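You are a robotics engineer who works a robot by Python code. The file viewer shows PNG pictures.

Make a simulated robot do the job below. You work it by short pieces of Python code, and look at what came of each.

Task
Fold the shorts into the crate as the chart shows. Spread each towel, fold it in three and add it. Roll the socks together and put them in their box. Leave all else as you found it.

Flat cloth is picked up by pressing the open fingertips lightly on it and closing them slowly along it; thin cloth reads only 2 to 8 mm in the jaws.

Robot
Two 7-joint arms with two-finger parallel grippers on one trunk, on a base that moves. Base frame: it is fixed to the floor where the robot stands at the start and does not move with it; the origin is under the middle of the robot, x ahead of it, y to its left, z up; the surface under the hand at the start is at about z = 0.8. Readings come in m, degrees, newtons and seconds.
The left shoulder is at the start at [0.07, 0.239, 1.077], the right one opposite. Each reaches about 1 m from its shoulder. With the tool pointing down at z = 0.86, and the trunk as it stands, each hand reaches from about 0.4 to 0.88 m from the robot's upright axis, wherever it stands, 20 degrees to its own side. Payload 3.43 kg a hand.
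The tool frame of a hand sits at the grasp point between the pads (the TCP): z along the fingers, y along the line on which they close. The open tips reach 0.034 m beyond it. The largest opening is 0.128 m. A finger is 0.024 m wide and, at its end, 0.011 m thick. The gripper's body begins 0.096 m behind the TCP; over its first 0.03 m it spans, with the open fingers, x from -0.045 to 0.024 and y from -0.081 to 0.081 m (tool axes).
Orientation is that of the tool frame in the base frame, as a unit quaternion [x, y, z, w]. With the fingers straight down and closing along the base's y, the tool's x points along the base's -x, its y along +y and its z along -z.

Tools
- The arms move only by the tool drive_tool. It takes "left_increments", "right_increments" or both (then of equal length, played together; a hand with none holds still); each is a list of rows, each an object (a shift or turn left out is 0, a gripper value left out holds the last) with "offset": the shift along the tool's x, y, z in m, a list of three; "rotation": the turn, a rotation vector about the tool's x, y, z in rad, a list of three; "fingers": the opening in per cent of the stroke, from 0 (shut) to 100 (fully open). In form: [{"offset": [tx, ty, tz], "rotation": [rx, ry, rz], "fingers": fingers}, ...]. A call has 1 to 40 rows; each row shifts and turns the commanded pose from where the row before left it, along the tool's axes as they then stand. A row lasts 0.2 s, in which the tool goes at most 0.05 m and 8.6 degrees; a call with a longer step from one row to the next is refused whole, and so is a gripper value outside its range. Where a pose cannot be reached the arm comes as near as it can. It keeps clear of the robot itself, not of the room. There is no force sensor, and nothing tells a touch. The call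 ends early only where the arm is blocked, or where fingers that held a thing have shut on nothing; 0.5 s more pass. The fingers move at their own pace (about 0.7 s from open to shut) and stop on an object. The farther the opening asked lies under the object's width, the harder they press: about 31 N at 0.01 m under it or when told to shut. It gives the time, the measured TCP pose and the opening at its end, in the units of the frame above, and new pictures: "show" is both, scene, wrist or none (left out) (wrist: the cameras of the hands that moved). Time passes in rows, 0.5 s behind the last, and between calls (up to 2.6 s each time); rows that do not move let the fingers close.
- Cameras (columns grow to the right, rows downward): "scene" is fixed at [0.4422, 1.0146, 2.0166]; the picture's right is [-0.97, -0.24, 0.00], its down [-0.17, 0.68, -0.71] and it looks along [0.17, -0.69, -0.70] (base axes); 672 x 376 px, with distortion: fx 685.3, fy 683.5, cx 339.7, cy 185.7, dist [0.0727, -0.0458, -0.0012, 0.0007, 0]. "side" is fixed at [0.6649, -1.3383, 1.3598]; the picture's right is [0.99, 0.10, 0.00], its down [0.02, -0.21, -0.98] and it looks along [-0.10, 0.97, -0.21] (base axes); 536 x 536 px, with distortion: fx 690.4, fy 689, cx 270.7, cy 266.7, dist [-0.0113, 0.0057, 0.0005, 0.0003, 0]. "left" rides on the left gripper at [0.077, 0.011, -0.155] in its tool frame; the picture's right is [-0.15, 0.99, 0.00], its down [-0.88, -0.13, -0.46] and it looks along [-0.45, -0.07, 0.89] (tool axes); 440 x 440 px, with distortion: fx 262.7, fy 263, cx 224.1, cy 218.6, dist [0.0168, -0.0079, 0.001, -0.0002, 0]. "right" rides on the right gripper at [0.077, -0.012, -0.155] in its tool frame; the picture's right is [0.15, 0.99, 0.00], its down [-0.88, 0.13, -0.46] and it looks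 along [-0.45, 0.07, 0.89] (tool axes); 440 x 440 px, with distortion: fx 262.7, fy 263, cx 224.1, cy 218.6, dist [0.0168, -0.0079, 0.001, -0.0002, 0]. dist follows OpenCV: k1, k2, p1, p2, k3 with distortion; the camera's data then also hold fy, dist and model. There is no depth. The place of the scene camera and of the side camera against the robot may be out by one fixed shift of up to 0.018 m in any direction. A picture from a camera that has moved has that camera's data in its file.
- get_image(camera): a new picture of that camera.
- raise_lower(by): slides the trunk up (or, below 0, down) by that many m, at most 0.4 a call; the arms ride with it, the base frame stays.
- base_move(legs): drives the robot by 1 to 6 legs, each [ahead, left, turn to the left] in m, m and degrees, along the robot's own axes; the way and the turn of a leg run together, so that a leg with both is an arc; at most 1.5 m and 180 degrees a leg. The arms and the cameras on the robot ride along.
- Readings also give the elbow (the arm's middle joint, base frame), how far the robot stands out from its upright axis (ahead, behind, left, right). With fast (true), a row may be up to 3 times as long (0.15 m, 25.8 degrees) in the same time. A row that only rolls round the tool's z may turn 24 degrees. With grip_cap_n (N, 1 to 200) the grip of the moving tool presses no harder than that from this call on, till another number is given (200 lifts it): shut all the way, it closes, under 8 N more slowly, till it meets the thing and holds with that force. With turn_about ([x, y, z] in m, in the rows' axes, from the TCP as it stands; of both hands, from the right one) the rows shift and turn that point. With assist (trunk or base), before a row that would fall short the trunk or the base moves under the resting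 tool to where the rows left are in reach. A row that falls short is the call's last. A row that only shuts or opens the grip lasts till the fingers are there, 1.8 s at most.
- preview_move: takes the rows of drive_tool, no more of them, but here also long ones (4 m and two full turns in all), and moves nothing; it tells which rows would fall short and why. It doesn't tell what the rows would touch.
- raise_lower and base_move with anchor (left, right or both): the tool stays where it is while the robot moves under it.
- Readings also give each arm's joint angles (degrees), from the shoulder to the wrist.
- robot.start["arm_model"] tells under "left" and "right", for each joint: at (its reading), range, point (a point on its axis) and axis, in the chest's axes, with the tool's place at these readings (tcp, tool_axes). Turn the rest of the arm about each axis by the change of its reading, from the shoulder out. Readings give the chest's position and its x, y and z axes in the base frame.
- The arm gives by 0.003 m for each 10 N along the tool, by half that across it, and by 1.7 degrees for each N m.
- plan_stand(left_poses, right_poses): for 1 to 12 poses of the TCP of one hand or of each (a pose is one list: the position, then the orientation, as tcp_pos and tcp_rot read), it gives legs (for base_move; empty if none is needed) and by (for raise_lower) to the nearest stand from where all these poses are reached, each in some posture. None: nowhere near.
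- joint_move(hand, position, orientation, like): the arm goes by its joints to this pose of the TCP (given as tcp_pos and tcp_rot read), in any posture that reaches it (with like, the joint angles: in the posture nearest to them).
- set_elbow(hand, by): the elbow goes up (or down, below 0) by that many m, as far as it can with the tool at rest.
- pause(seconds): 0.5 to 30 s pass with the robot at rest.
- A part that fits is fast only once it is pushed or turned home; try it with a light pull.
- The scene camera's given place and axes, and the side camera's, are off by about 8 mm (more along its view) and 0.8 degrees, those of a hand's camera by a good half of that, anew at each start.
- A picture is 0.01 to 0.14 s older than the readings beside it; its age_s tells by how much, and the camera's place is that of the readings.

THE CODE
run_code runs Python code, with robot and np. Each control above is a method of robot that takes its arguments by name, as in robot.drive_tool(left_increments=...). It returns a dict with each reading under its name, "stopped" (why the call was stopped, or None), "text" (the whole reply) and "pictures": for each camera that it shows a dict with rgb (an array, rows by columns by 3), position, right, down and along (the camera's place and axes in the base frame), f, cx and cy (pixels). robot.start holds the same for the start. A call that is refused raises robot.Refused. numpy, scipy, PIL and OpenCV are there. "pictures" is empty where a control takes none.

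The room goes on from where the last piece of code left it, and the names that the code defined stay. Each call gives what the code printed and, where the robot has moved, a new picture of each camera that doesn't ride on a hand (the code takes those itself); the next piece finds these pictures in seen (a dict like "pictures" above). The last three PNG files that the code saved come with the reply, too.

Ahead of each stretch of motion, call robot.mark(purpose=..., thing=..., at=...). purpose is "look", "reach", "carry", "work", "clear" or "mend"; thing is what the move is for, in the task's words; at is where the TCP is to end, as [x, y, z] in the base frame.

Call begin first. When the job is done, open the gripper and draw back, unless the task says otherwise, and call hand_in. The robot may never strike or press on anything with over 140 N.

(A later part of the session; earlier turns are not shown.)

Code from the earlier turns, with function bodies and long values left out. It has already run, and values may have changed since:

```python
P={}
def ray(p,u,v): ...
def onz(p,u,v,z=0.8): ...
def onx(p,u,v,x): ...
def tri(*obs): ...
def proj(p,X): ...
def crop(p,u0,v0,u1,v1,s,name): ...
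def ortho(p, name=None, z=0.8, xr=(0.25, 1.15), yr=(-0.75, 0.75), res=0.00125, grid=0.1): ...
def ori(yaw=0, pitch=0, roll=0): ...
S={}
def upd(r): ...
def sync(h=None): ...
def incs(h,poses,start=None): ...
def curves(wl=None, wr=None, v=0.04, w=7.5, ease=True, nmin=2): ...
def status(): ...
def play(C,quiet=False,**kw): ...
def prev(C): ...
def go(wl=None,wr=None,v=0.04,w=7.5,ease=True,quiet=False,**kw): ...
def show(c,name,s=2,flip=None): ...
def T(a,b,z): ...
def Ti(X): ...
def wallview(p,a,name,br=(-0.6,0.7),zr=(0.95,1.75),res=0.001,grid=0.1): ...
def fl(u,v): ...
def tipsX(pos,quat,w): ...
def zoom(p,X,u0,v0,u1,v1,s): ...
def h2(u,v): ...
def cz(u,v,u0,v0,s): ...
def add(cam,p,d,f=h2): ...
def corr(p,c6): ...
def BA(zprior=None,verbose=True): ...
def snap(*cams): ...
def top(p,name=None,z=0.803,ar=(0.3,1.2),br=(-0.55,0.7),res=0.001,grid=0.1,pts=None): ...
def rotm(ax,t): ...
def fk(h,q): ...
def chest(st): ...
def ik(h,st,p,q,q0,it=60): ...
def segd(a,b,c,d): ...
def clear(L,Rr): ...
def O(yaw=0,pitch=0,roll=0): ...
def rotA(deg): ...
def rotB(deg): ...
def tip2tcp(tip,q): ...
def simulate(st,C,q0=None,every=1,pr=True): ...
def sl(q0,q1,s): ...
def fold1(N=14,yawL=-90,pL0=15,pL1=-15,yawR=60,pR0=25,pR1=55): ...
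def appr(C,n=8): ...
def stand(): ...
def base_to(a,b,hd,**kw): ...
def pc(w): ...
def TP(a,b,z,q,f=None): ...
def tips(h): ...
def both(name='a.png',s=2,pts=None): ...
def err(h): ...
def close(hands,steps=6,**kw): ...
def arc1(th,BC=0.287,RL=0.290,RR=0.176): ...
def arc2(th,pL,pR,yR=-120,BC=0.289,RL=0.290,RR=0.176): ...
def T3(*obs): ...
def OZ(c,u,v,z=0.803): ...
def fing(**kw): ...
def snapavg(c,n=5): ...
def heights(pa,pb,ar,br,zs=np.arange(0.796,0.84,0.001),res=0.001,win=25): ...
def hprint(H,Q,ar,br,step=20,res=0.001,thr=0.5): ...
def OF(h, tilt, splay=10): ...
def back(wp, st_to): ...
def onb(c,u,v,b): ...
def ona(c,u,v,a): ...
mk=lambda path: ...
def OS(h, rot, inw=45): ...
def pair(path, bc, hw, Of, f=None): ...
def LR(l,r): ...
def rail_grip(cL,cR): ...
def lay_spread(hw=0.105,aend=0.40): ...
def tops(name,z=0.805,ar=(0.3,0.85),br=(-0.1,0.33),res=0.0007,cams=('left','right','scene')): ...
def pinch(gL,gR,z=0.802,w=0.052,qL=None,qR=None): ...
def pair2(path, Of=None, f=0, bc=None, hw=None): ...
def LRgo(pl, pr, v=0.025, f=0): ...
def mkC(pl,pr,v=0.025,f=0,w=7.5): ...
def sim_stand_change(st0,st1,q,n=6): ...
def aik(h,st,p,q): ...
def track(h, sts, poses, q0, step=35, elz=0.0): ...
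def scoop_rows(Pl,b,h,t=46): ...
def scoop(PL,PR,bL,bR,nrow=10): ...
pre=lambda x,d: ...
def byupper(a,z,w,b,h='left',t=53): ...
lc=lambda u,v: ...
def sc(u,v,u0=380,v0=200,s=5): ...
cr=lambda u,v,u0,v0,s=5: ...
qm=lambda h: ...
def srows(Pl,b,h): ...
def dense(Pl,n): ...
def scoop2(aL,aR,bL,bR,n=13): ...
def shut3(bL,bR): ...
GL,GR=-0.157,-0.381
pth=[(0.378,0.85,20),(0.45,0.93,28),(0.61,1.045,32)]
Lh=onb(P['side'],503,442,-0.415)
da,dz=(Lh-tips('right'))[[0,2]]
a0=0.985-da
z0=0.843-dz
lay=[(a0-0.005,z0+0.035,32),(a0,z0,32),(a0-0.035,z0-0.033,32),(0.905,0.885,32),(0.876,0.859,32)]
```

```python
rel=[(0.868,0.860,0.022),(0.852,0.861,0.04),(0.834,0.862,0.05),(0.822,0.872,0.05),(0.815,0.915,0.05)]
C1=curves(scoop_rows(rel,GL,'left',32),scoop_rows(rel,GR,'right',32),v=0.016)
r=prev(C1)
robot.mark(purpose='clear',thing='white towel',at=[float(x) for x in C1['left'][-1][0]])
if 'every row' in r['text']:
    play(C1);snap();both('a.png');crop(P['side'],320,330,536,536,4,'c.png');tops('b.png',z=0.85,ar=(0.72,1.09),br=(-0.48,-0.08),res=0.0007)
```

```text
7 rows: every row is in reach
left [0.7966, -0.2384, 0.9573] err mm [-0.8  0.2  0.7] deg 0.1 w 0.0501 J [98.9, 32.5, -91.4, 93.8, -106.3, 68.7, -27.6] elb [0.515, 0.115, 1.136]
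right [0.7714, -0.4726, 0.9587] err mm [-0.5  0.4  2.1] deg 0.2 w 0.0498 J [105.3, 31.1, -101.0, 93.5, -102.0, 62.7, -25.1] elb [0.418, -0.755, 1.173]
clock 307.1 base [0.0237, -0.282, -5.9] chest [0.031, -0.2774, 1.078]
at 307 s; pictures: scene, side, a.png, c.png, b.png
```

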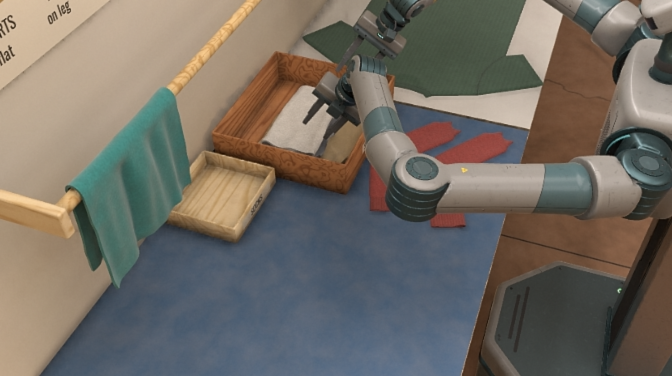

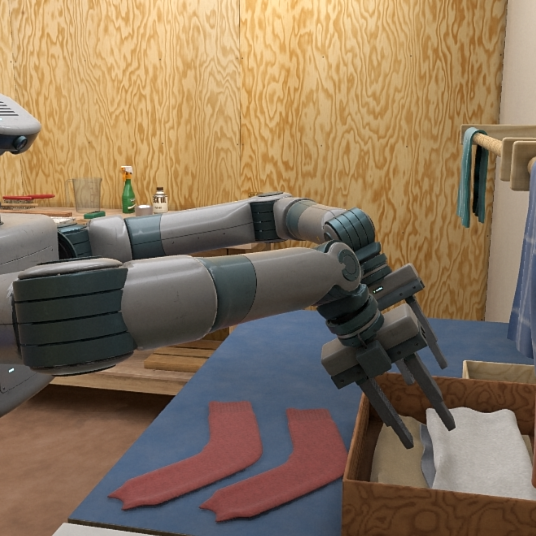

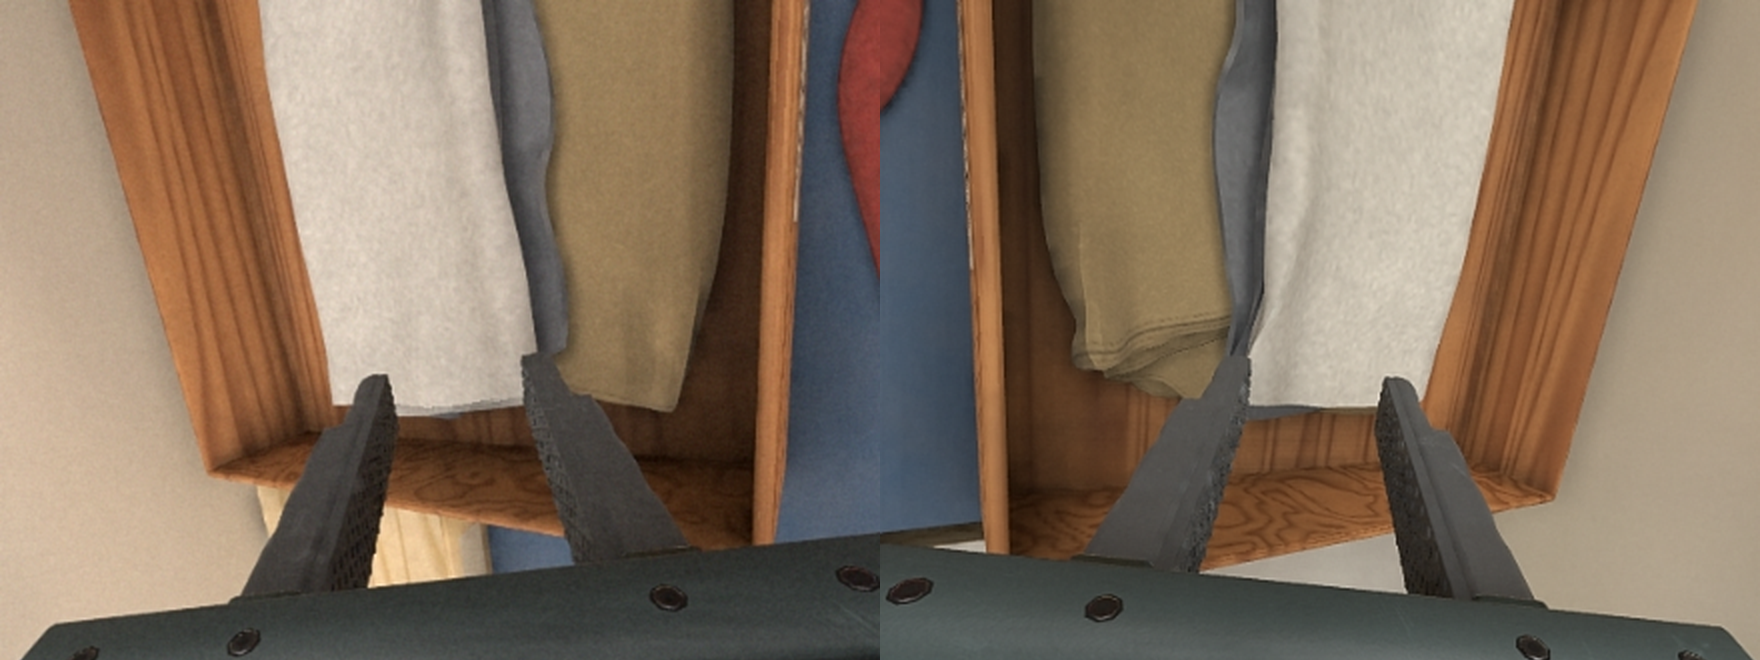

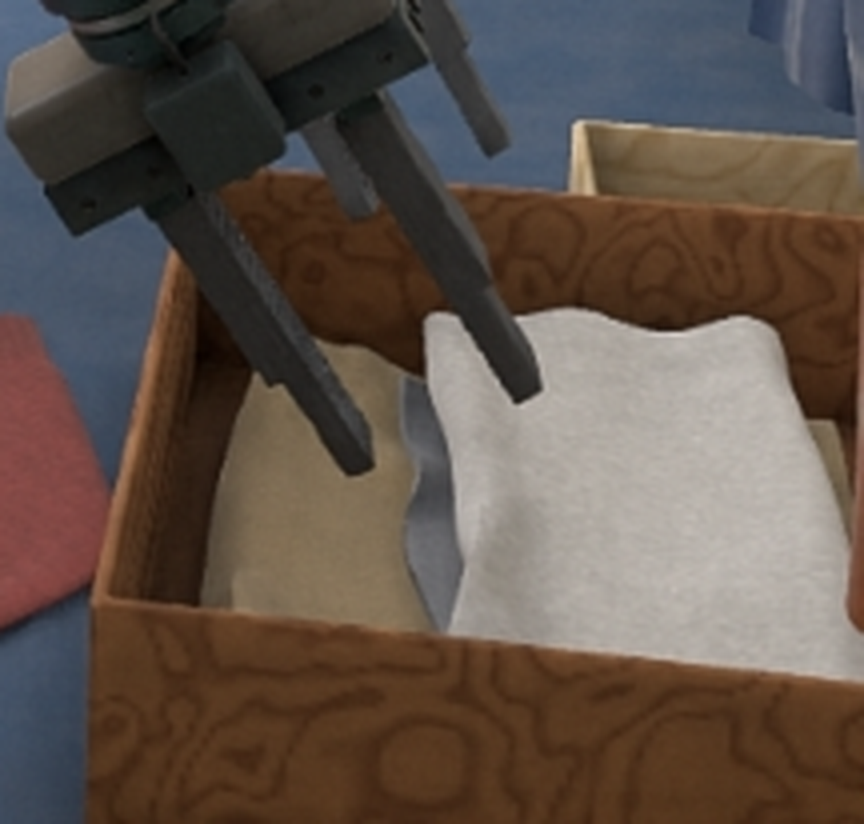

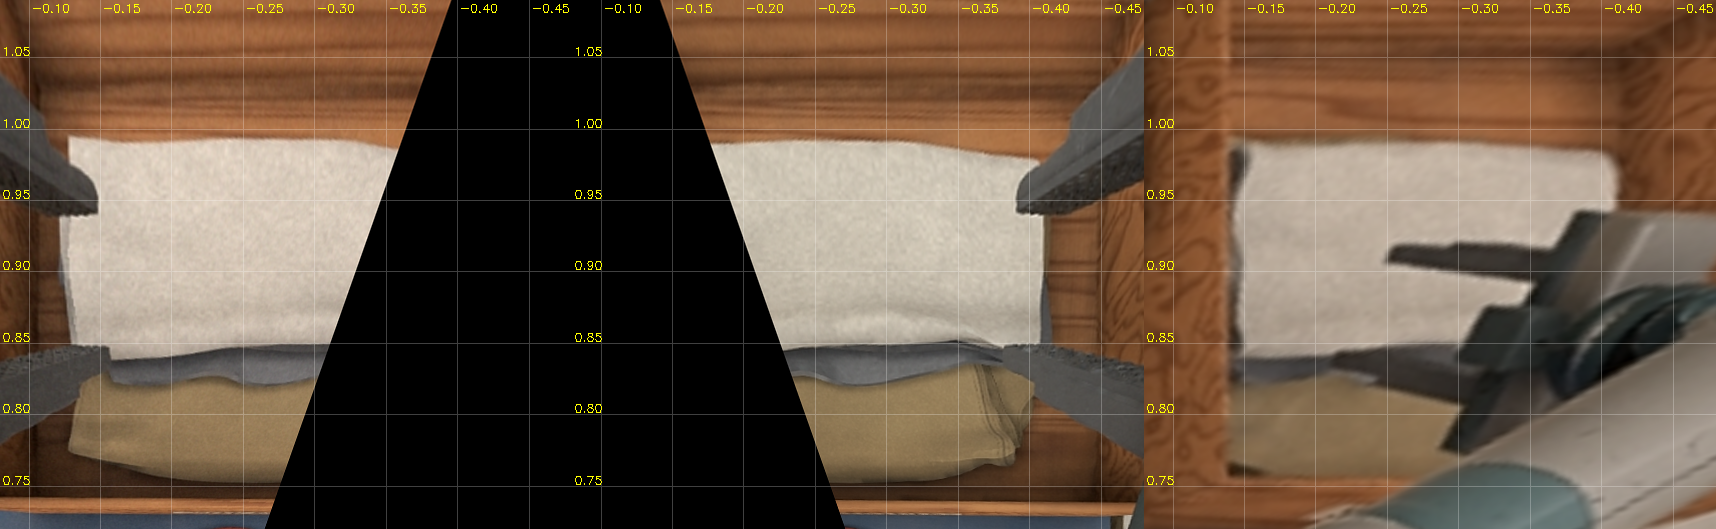

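```python
H,Q=heights(P['left'],P['right'],(0.82,1.0),(-0.36,-0.18),zs=np.arange(0.83,0.885,0.001));hprint(H,Q,(0.82,1.0),(-0.36,-0.18),thr=0.35)
bc=-0.275
L,Rr=pair([(0.80,1.05,(45,30),0.15),(0.828,1.115,(0,45),0.185)],bc,0.11,OS,40)
C=curves(L,Rr,v=0.04);r=prev(C)
if 'every row' in r['text']:
    robot.mark(purpose='reach',thing='teal towel',at=[float(x) for x in T(0.89,0.52,1.12)])
    play(C)
    base_to(0.045,0.40,0)
    snap();both('a.png');print(tips('left'),tips('right'));crop(P['scene'],40,70,240,310,4,'d.png')
```

```text
-0.19 -0.21 -0.23 -0.25 -0.27 -0.29 -0.31 -0.33 -0.35
 0.99    43    44    45    58    65    65    64    68    38
 0.97     .    56    57    58    76    57    57    61     .
 0.95    63    79    76    81    81    85    75    73     .
 0.93     .     .    49    49    48    48    48     .     .
 0.91     .    37    52    51    49    49    48    43     .
 0.89     .     .     .    54    53    52     .     .     .
 0.87     .     .    30    31    30    36    30     .     .
 0.85     .     .    32    50    39    45    32     .     .
 0.83     .    52    56    60    70    30     .    62     .
20 rows: every row is in reach
left [0.7904, -0.1527, 1.1151] err mm [-1.7 -0.3  0.1] deg 0.3 w 0.0501 J [84.3, 58.3, -75.8, 104.6, -94.9, 9.7, 3.9] elb [0.408, 0.273, 1.061]
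right [0.7467, -0.5682, 1.1169] err mm [-0.3 -0.2  1.9] deg 0.4 w 0.0498 J [105.1, 58.8, -104.6, 103.9, -101.5, -3.9, 18.5] elb [0.273, -0.897, 1.135]
clock 312.7 base [0.0237, -0.282, -5.9] chest [0.03, -0.2774, 1.0775]
stopped None stand [ 0.049  0.404 -0.3    1.078]
[0.823  0.5811 1.1151] [0.8212 0.2117 1.1169]
at 317 s; pictures: scene, side, a.png, d.png
```

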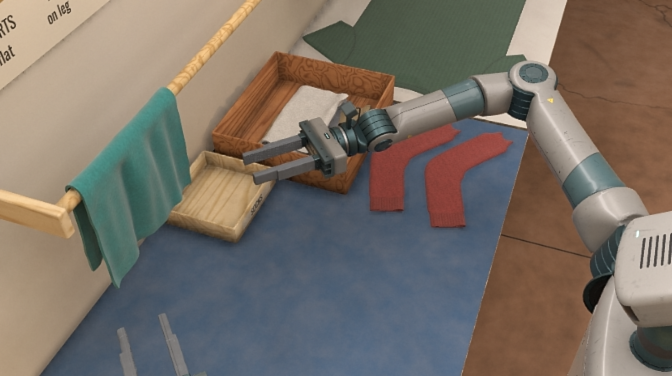

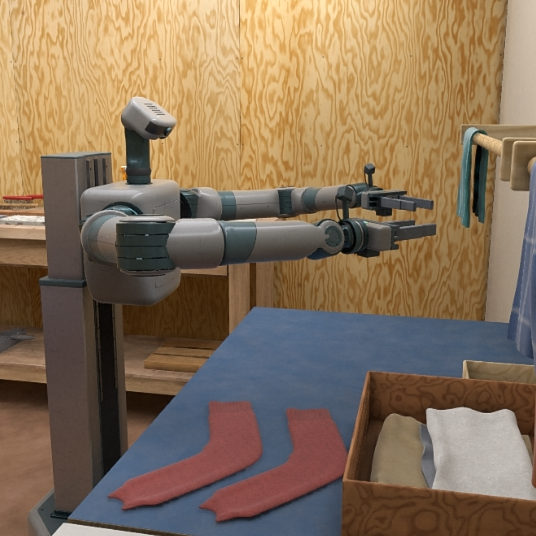

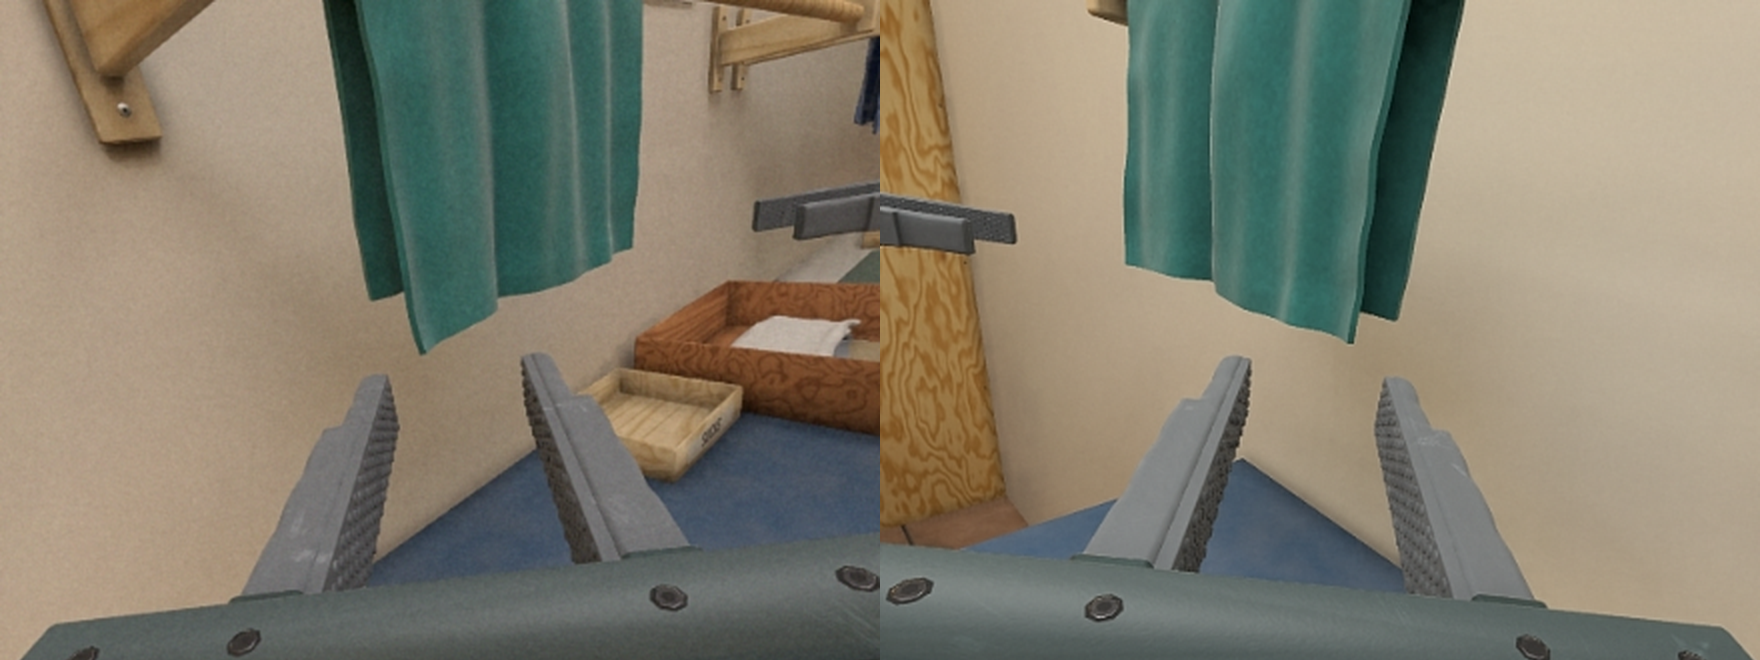

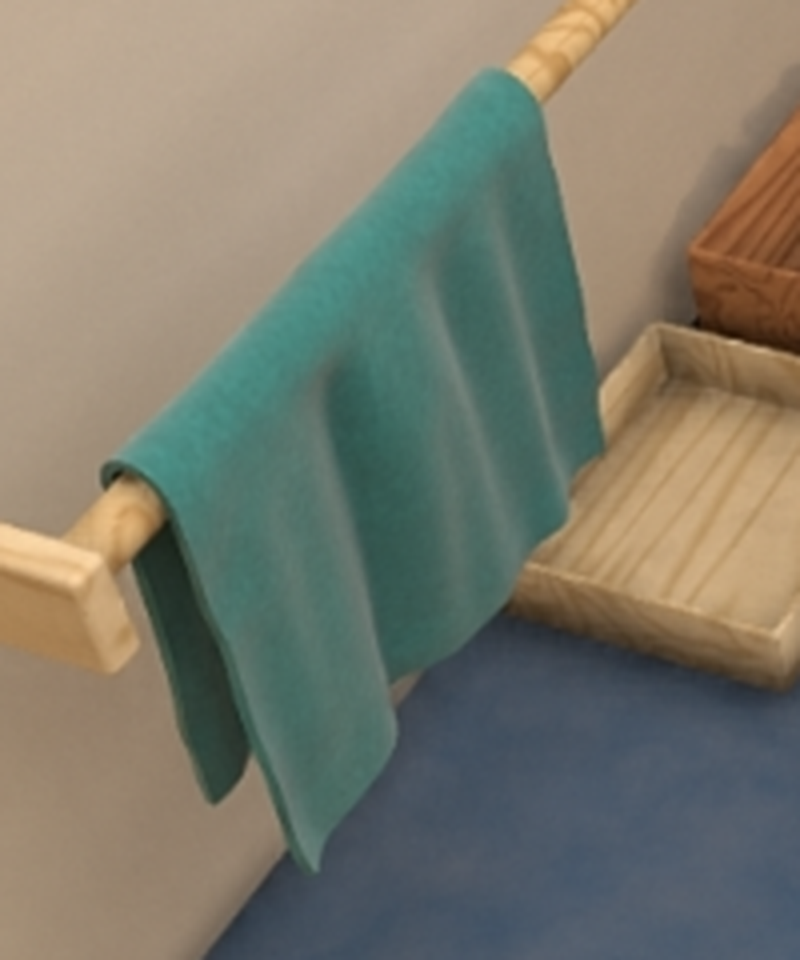

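```python
cL=LR((423,353),(1127,264));cR=LR((632,247),(1352,343))
print(cL,cR)
print('L scene',T3((P['left'],*h2(423,353)),(P['scene'],*cr(315,872,40,70,4))))
print('R scene',T3((P['right'],*h2(1352-880,343)),(P['scene'],*cr(604,455,40,70,4))))
print('back L',T3((P['left'],*h2(372,301)),(P['scene'],*cr(213,803,40,70,4))))
print('back R',T3((P['right'],*h2(1396-880,321)),(P['side'],481,222)))
print('scene edge',[OZ('scene',*cr(u,v,40,70,4),z=1.108).round(3) for u,v in [(315,872),(328,835),(360,790),(395,745),(392,682),(450,655),(510,595),(566,520),(570,482),(604,455)]])
crop(P['left'],360,140,440,190,10,'b.png')
```

```text
(array([0.9067, 0.5257, 1.1027]), [0.0005, 0.0005]) (array([0.9139, 0.2719, 1.1108]), [0.0004, 0.0004])
L scene (array([0.9111, 0.5225, 1.1015]), [0.0002, 0.0002])
R scene (array([0.9148, 0.2729, 1.1099]), [0.0001, 0.0001])
back L (array([0.9516, 0.5216, 1.1292]), [0.0005, 0.0005])
back R (array([0.9417, 0.264 , 1.1224]), [0.0008, 0.0008])
scene edge [array([0.907, 0.526, 1.108]), array([0.913, 0.508, 1.108]), array([0.913, 0.484, 1.108]), array([0.913, 0.458, 1.108]), array([0.933, 0.427, 1.108]), array([0.918, 0.405, 1.108]), array([0.911, 0.365, 1.108]), array([0.911, 0.315, 1.108]), array([0.922, 0.293, 1.108]), array([0.916, 0.271, 1.108])]
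at 317 s; pictures: b.png
```

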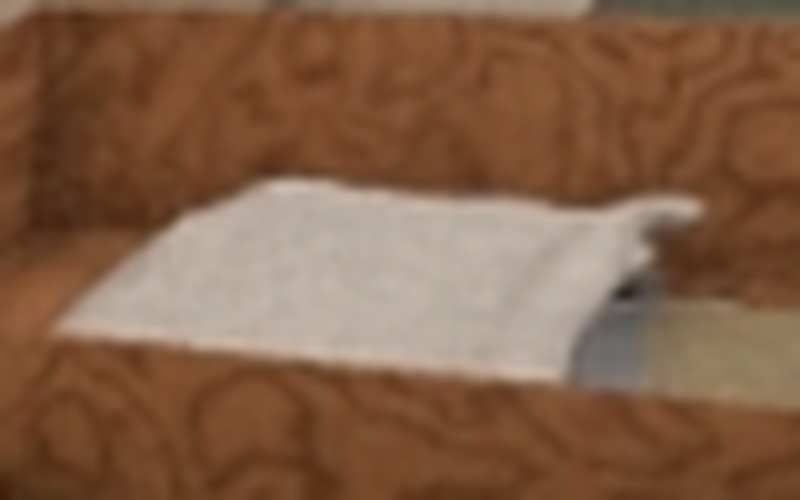

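```python
gl,gr=rail_grip((0.910,0.523,1.101),(0.914,0.273,1.107))
snap();both('a.png');crop(P['side'],400,130,536,300,6,'b.png')
```

```text
left [0.9435, 0.4217, 1.1133] err mm [0.5 0.  0.3] deg 0.3 w 0.047 J [86.3, 41.7, -77.5, 87.4, -95.8, 9.8, 2.1] elb [0.56, 0.847, 1.061]
right [0.9204, 0.1767, 1.1185] err mm [-0.   0.1 -0.5] deg 0.3 w 0.0468 J [103.6, 40.9, -105.5, 85.7, -101.1, -6.4, 21.5] elb [0.441, -0.142, 1.149]
clock 319.5 base [0.0923, 0.3961, -6.5] chest [0.0993, 0.3967, 1.0759]
at 319 s; pictures: scene, side, a.png, b.png
```

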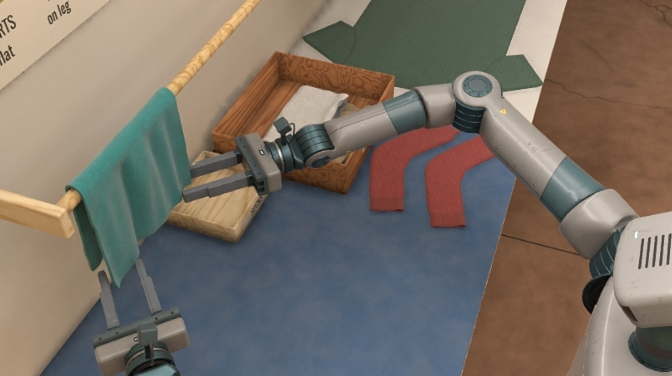

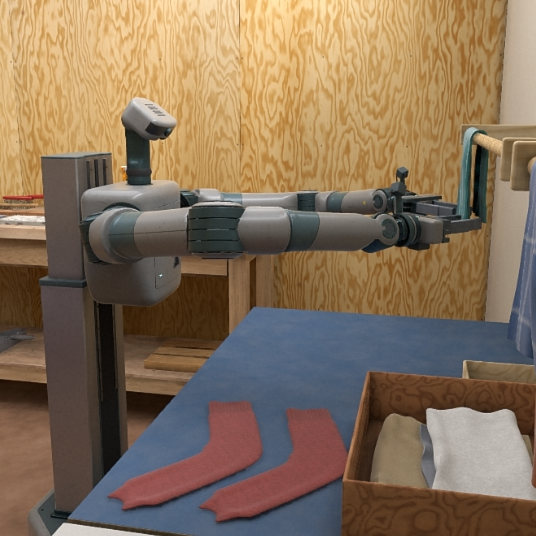

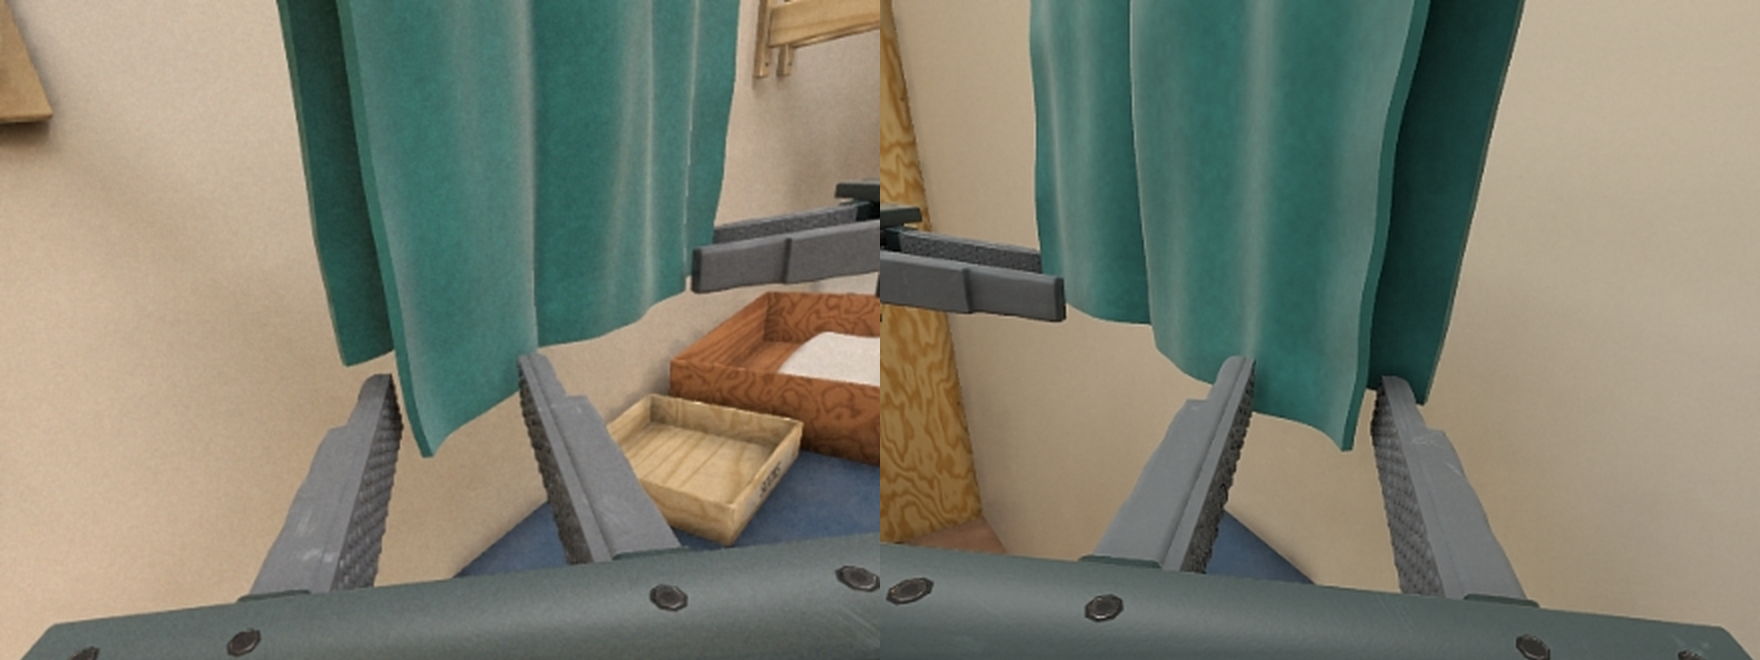

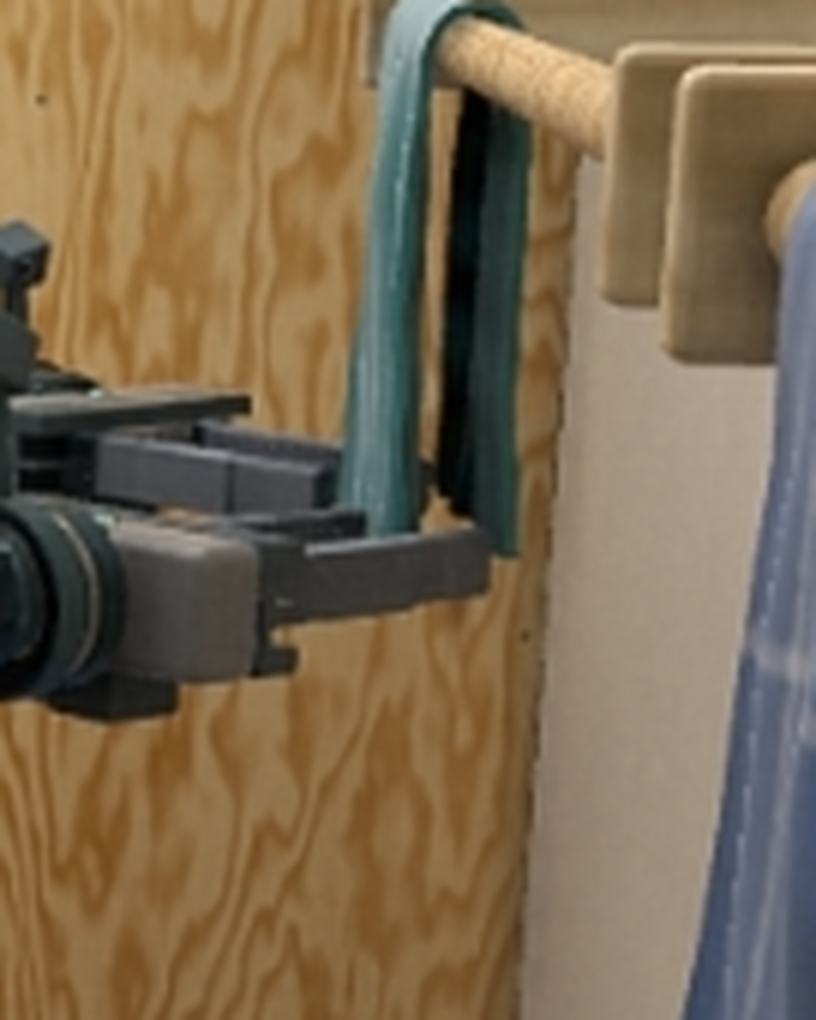

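```python
close(['left','right'],steps=4)
snap('left','right');both('a.png')
wl,wr=S['left_gripper_width'] if 'left_gripper_width' in S else None,None
print([k for k in S])
```

```text
left [0.9435, 0.4216, 1.1136] err mm [ 0.5 -0.1  0.6] deg 0.3 w 0.0039 J [86.2, 41.7, -77.3, 87.7, -98.7, 10.2, 5.1] elb [0.56, 0.847, 1.061]
right [0.9205, 0.1761, 1.1192] err mm [ 0.1 -0.5  0.2] deg 0.2 w 0.0028 J [104.8, 40.7, -107.3, 85.5, -101.9, -7.2, 23.4] elb [0.441, -0.141, 1.155]
clock 330.7 base [0.0923, 0.3961, -6.5] chest [0.0993, 0.3967, 1.0759]
['stopped', 'clock', 'left_tcp_pos', 'left_tcp_rot', 'left_gripper_width', 'left_joint angles', 'left_elbow', 'right_tcp_pos', 'right_tcp_rot', 'right_gripper_width', 'right_joint angles', 'right_elbow', 'trunk travel left (down, up)', 'robot x, y, heading', 'stands out', 'chest position', 'chest axes', 'arm_model', "right joints allow a turn about the tool's z of", "left joints allow a turn about the tool's z of"]
at 331 s; pictures: scene, side, a.png
```

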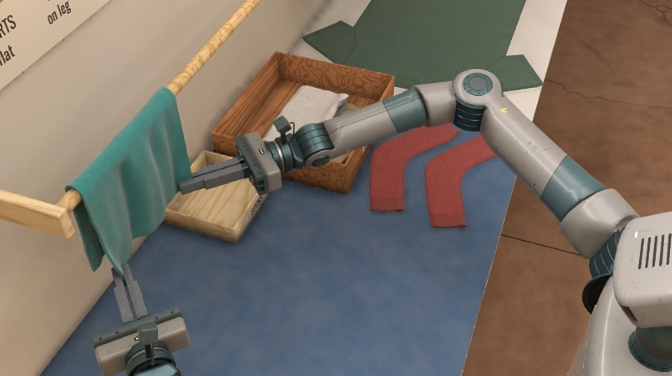

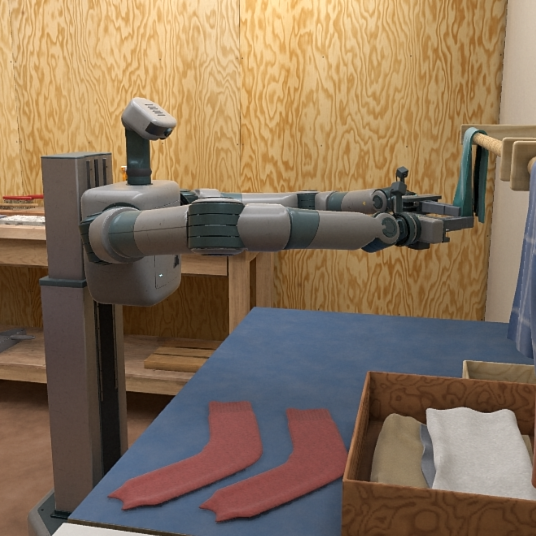

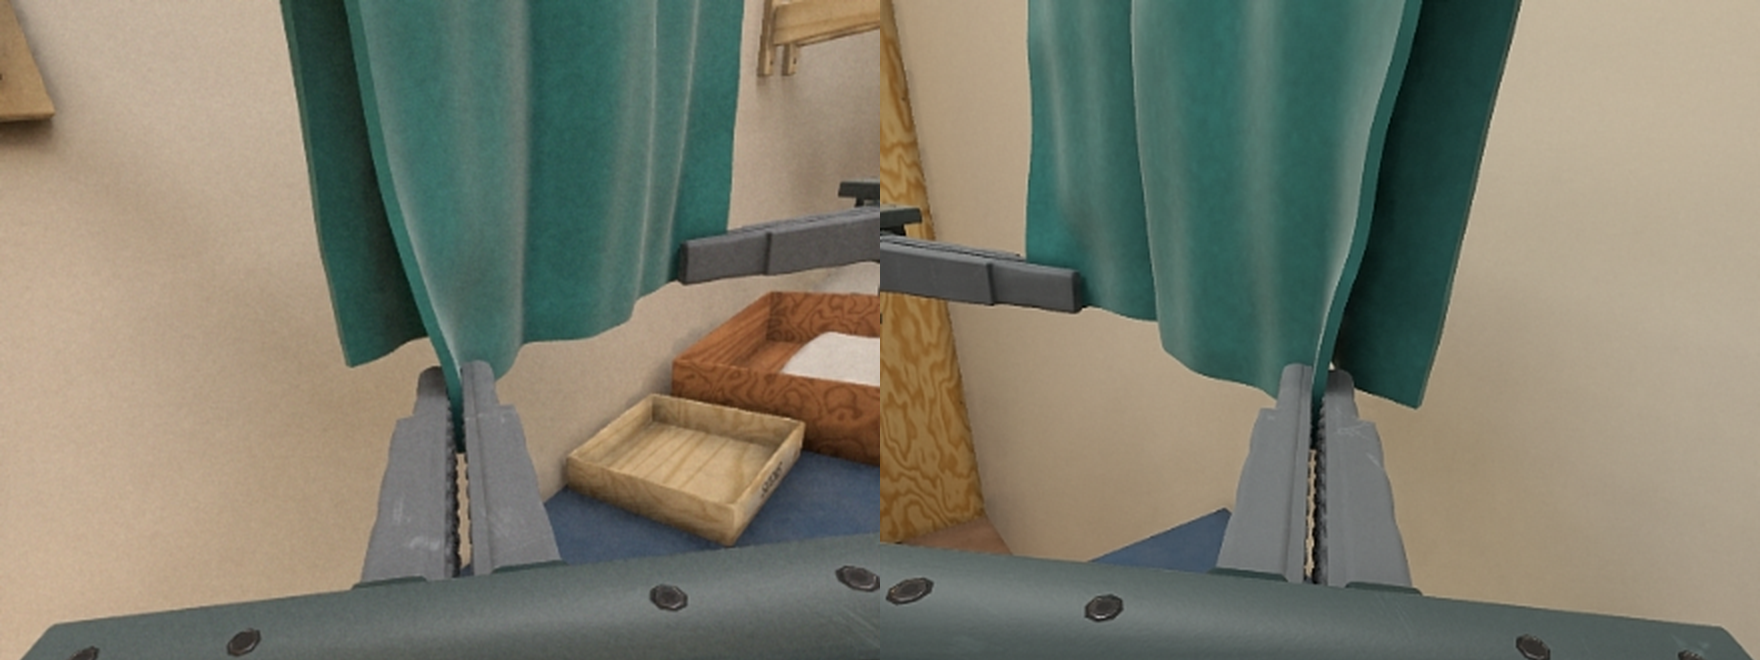

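```python
robot.mark(purpose='carry',thing='teal towel',at=[float(x) for x in T(0.42,0.235,0.86)])
L,Rr=pair([(0.85,1.135,8),(0.78,1.19,22),(0.70,1.28,42),(0.62,1.33,58),(0.55,1.33,68)],0.399,0.104,OS,0)
C=curves(L,Rr,v=0.03);r=prev(C)
if 'every row' in r['text']:
    play(C);snap();both('a.png')
```

```text
16 rows: every row is in reach
left [0.5946, 0.4658, 1.3523] err mm [-0.1  0.3  0. ] deg 0.1 w 0.0039 J [123.2, 44.0, -62.8, 97.4, -54.9, 82.8, 65.2] elb [0.488, 0.871, 1.27]
right [0.5667, 0.2123, 1.3513] err mm [-0.4  1.4 -1. ] deg 0.1 w 0.0028 J [130.6, 46.4, -75.0, 97.1, -48.4, 77.2, 59.1] elb [0.337, -0.163, 1.291]
clock 335.3 base [0.0923, 0.3961, -6.5] chest [0.0978, 0.3969, 1.0774]
at 336 s; pictures: scene, side, a.png
```

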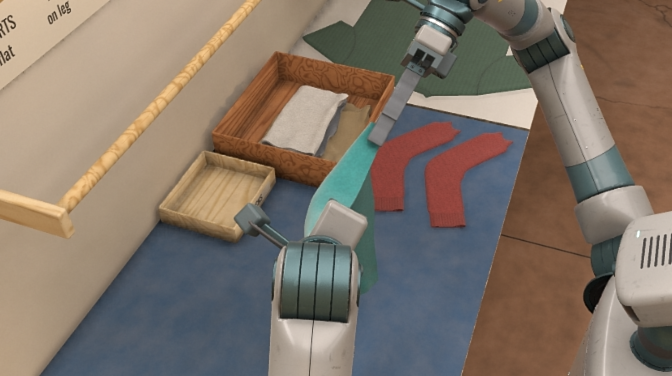

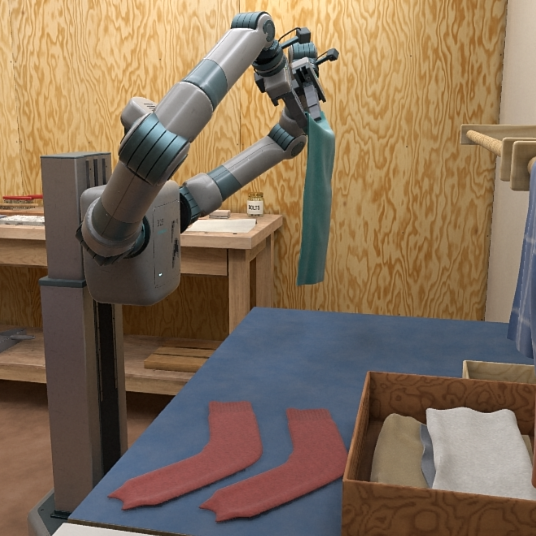

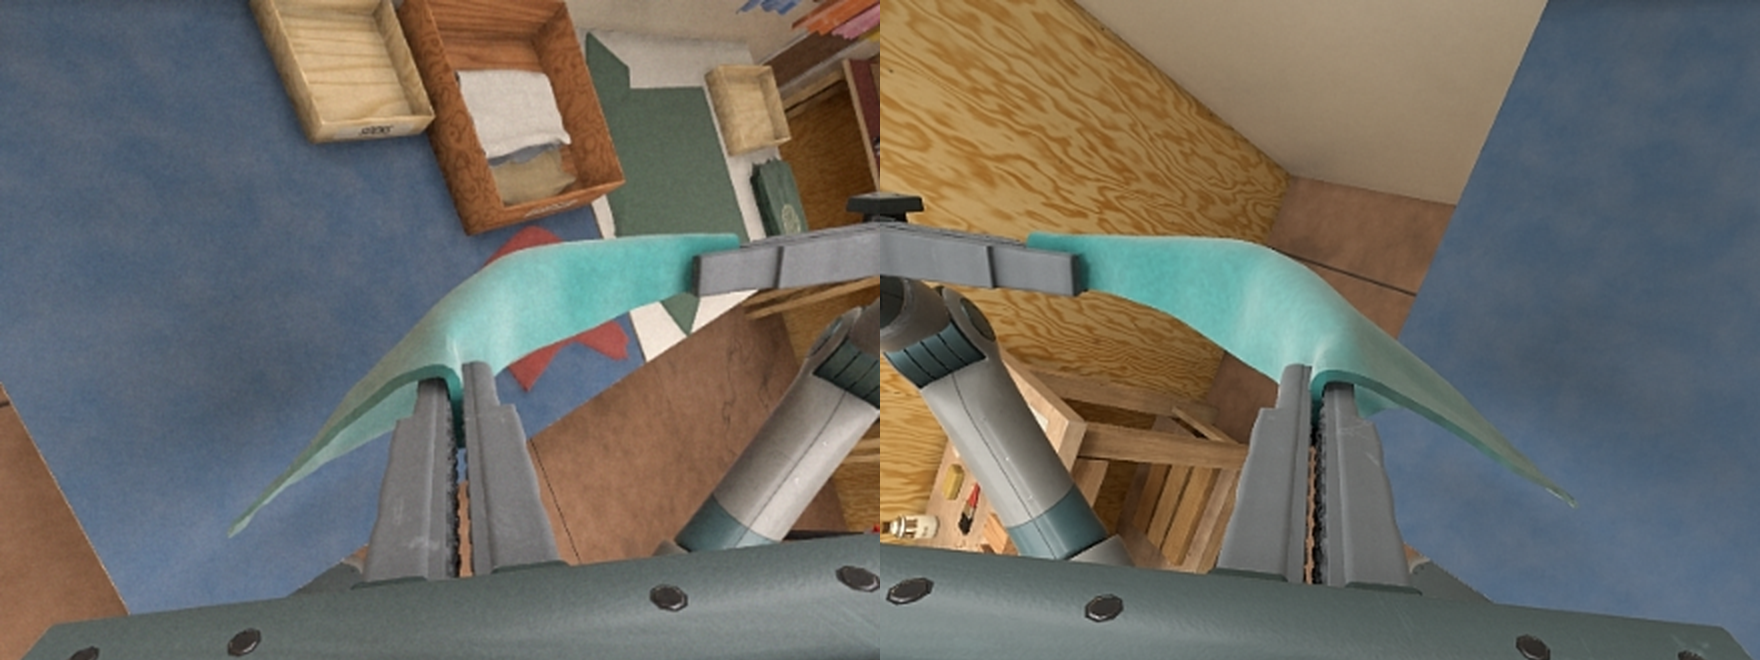

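```python
base_to(-0.06,0.13,0)
BT=0.13
L,Rr=pair([(0.62,1.28,58),(0.81,1.2,45)],BT,0.1075,OS,0)
C=curves(L,Rr,v=0.032);r=prev(C)
if 'every row' in r['text']:
    play(C)
```

```text
stopped None stand [-0.058  0.13   0.2    1.077]
14 rows: every row is in reach
left [0.8169, 0.1761, 1.2165] err mm [ 0.3  1.7 -0.5] deg 0.3 w 0.0039 J [101.8, 27.0, -65.4, 54.9, -73.4, 65.7, 9.8] elb [0.451, 0.492, 1.173]
right [0.7892, -0.0862, 1.2171] err mm [1.  1.  0.1] deg 0.2 w 0.0028 J [105.7, 28.3, -75.3, 55.1, -65.2, 61.2, 8.3] elb [0.355, -0.324, 1.192]
clock 345.1 base [-0.0438, 0.1351, -6.0] chest [-0.0387, 0.1352, 1.078]
at 345 s; pictures: scene, side
```

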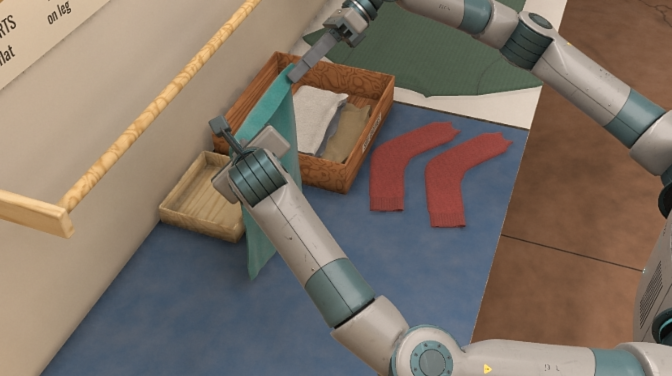

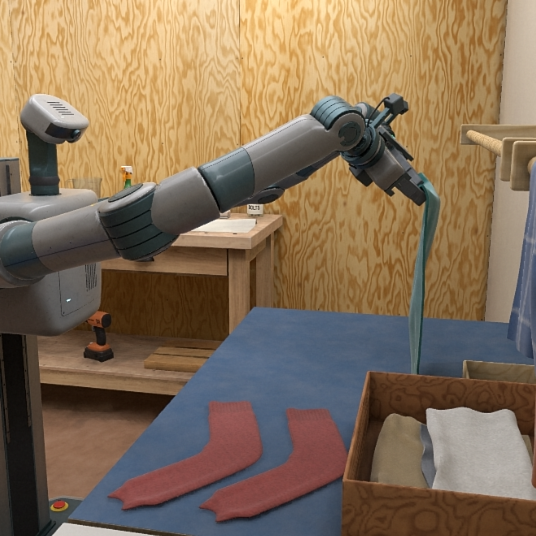

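```python
snap();both('a.png');crop(P['side'],300,150,520,420,4,'b.png');crop(P['scene'],180,40,380,320,3,'c.png')
```

```text
at 347 s; pictures: a.png, b.png, c.png
```

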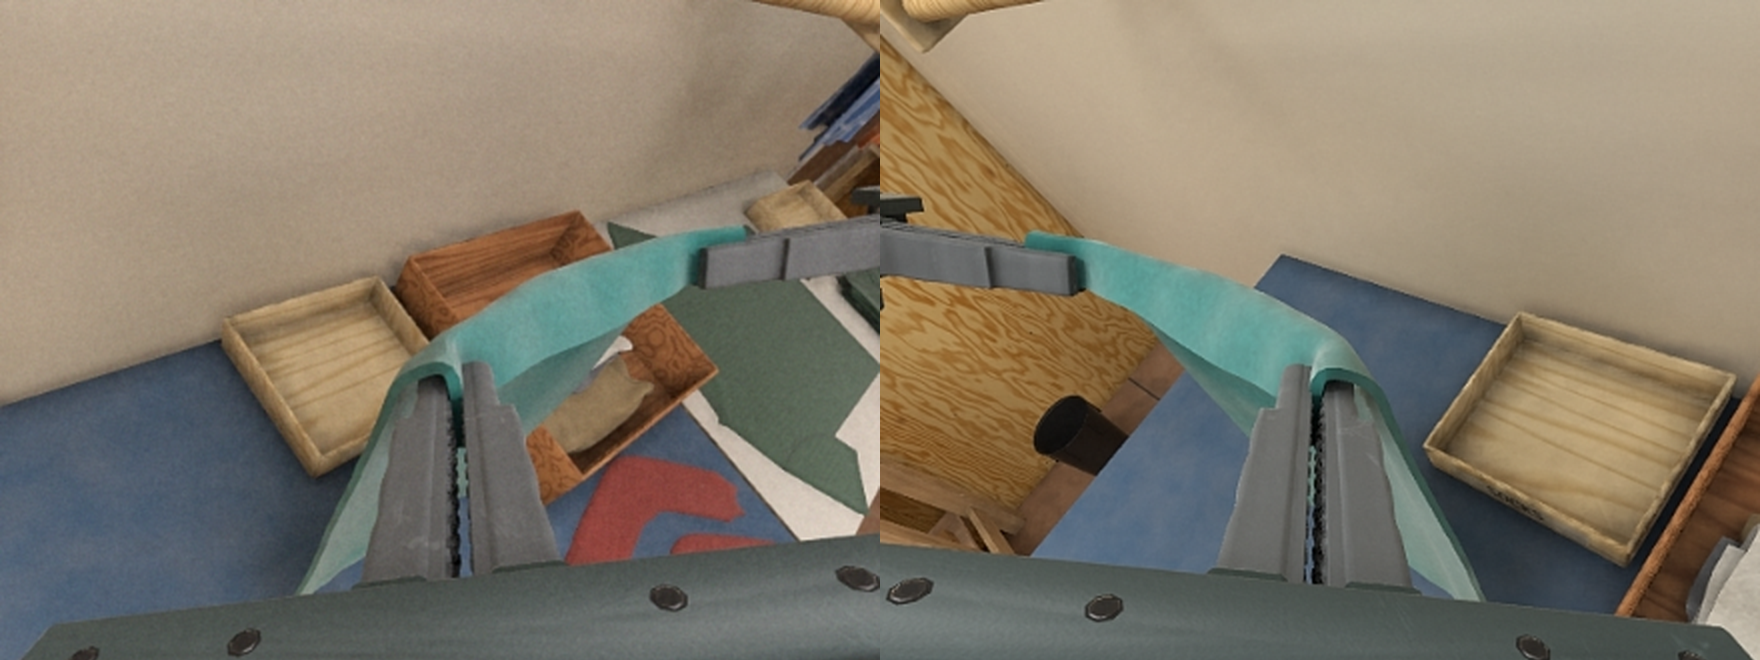

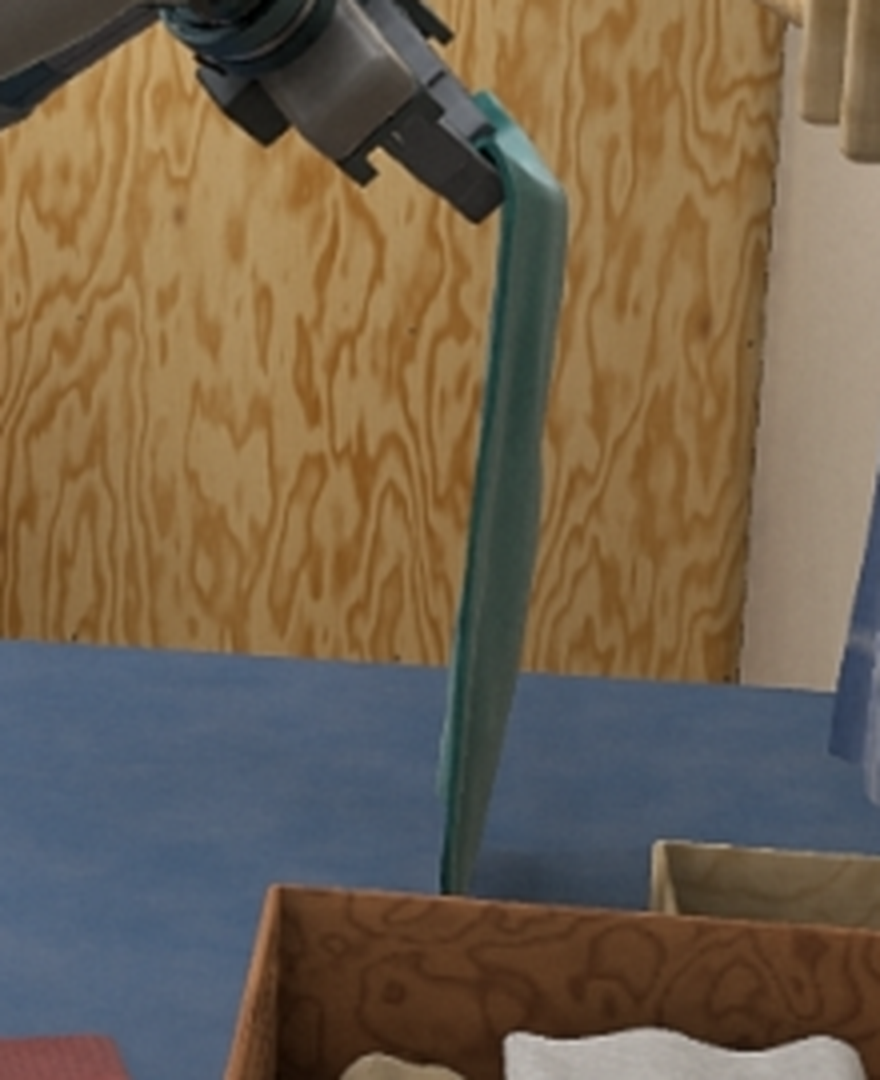

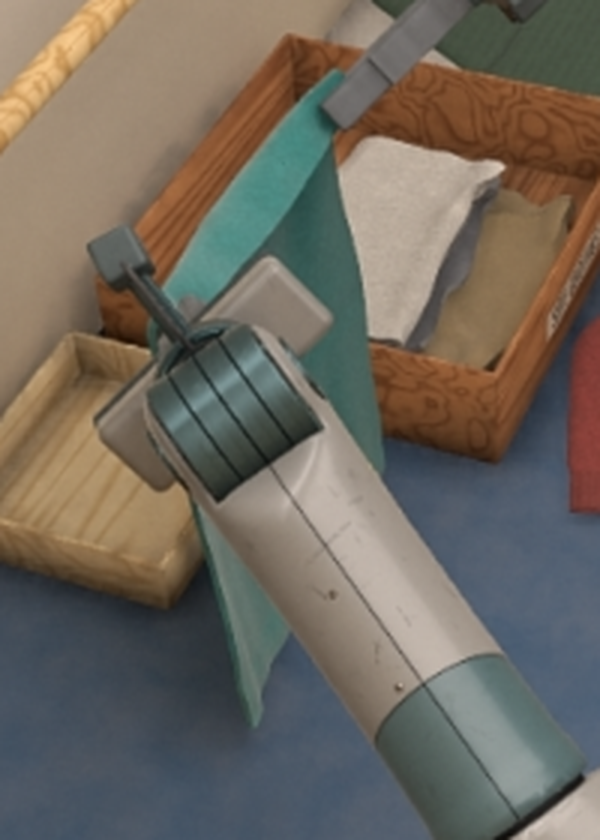

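```python
L,Rr=pair([(0.79,1.178,46),(0.755,1.152,50),(0.71,1.115,55),(0.625,1.04,66),(0.51,0.93,80),(0.425,0.847,88),(0.397,0.824,90)],BT,0.1075,OS,0)
C=curves(L,Rr,v=0.03);r=prev(C)
if 'every row' in r['text']:
    robot.mark(purpose='work',thing='teal towel',at=[float(x) for x in L[-1][0]])
    play(C);snap();both('a.png');tops('b.png',ar=(0.3,0.9),br=(-0.08,0.34),res=0.0008)
```

```text
20 rows: every row is in reach
left [0.4223, 0.217, 0.8477] err mm [-0.6 -0.1 -0.3] deg 0.2 w 0.0039 J [73.4, 60.9, -80.8, 129.9, -79.7, 49.9, 61.2] elb [0.316, 0.699, 1.016]
right [0.3955, -0.0438, 0.848] err mm [ 1.   0.6 -0. ] deg 0.2 w 0.0028 J [85.7, 61.2, -96.0, 129.8, -76.4, 42.9, 58.7] elb [0.194, -0.492, 1.058]
clock 353.9 base [-0.0438, 0.1351, -6.0] chest [-0.0407, 0.1354, 1.0783]
at 354 s; pictures: scene, side, a.png, b.png
```

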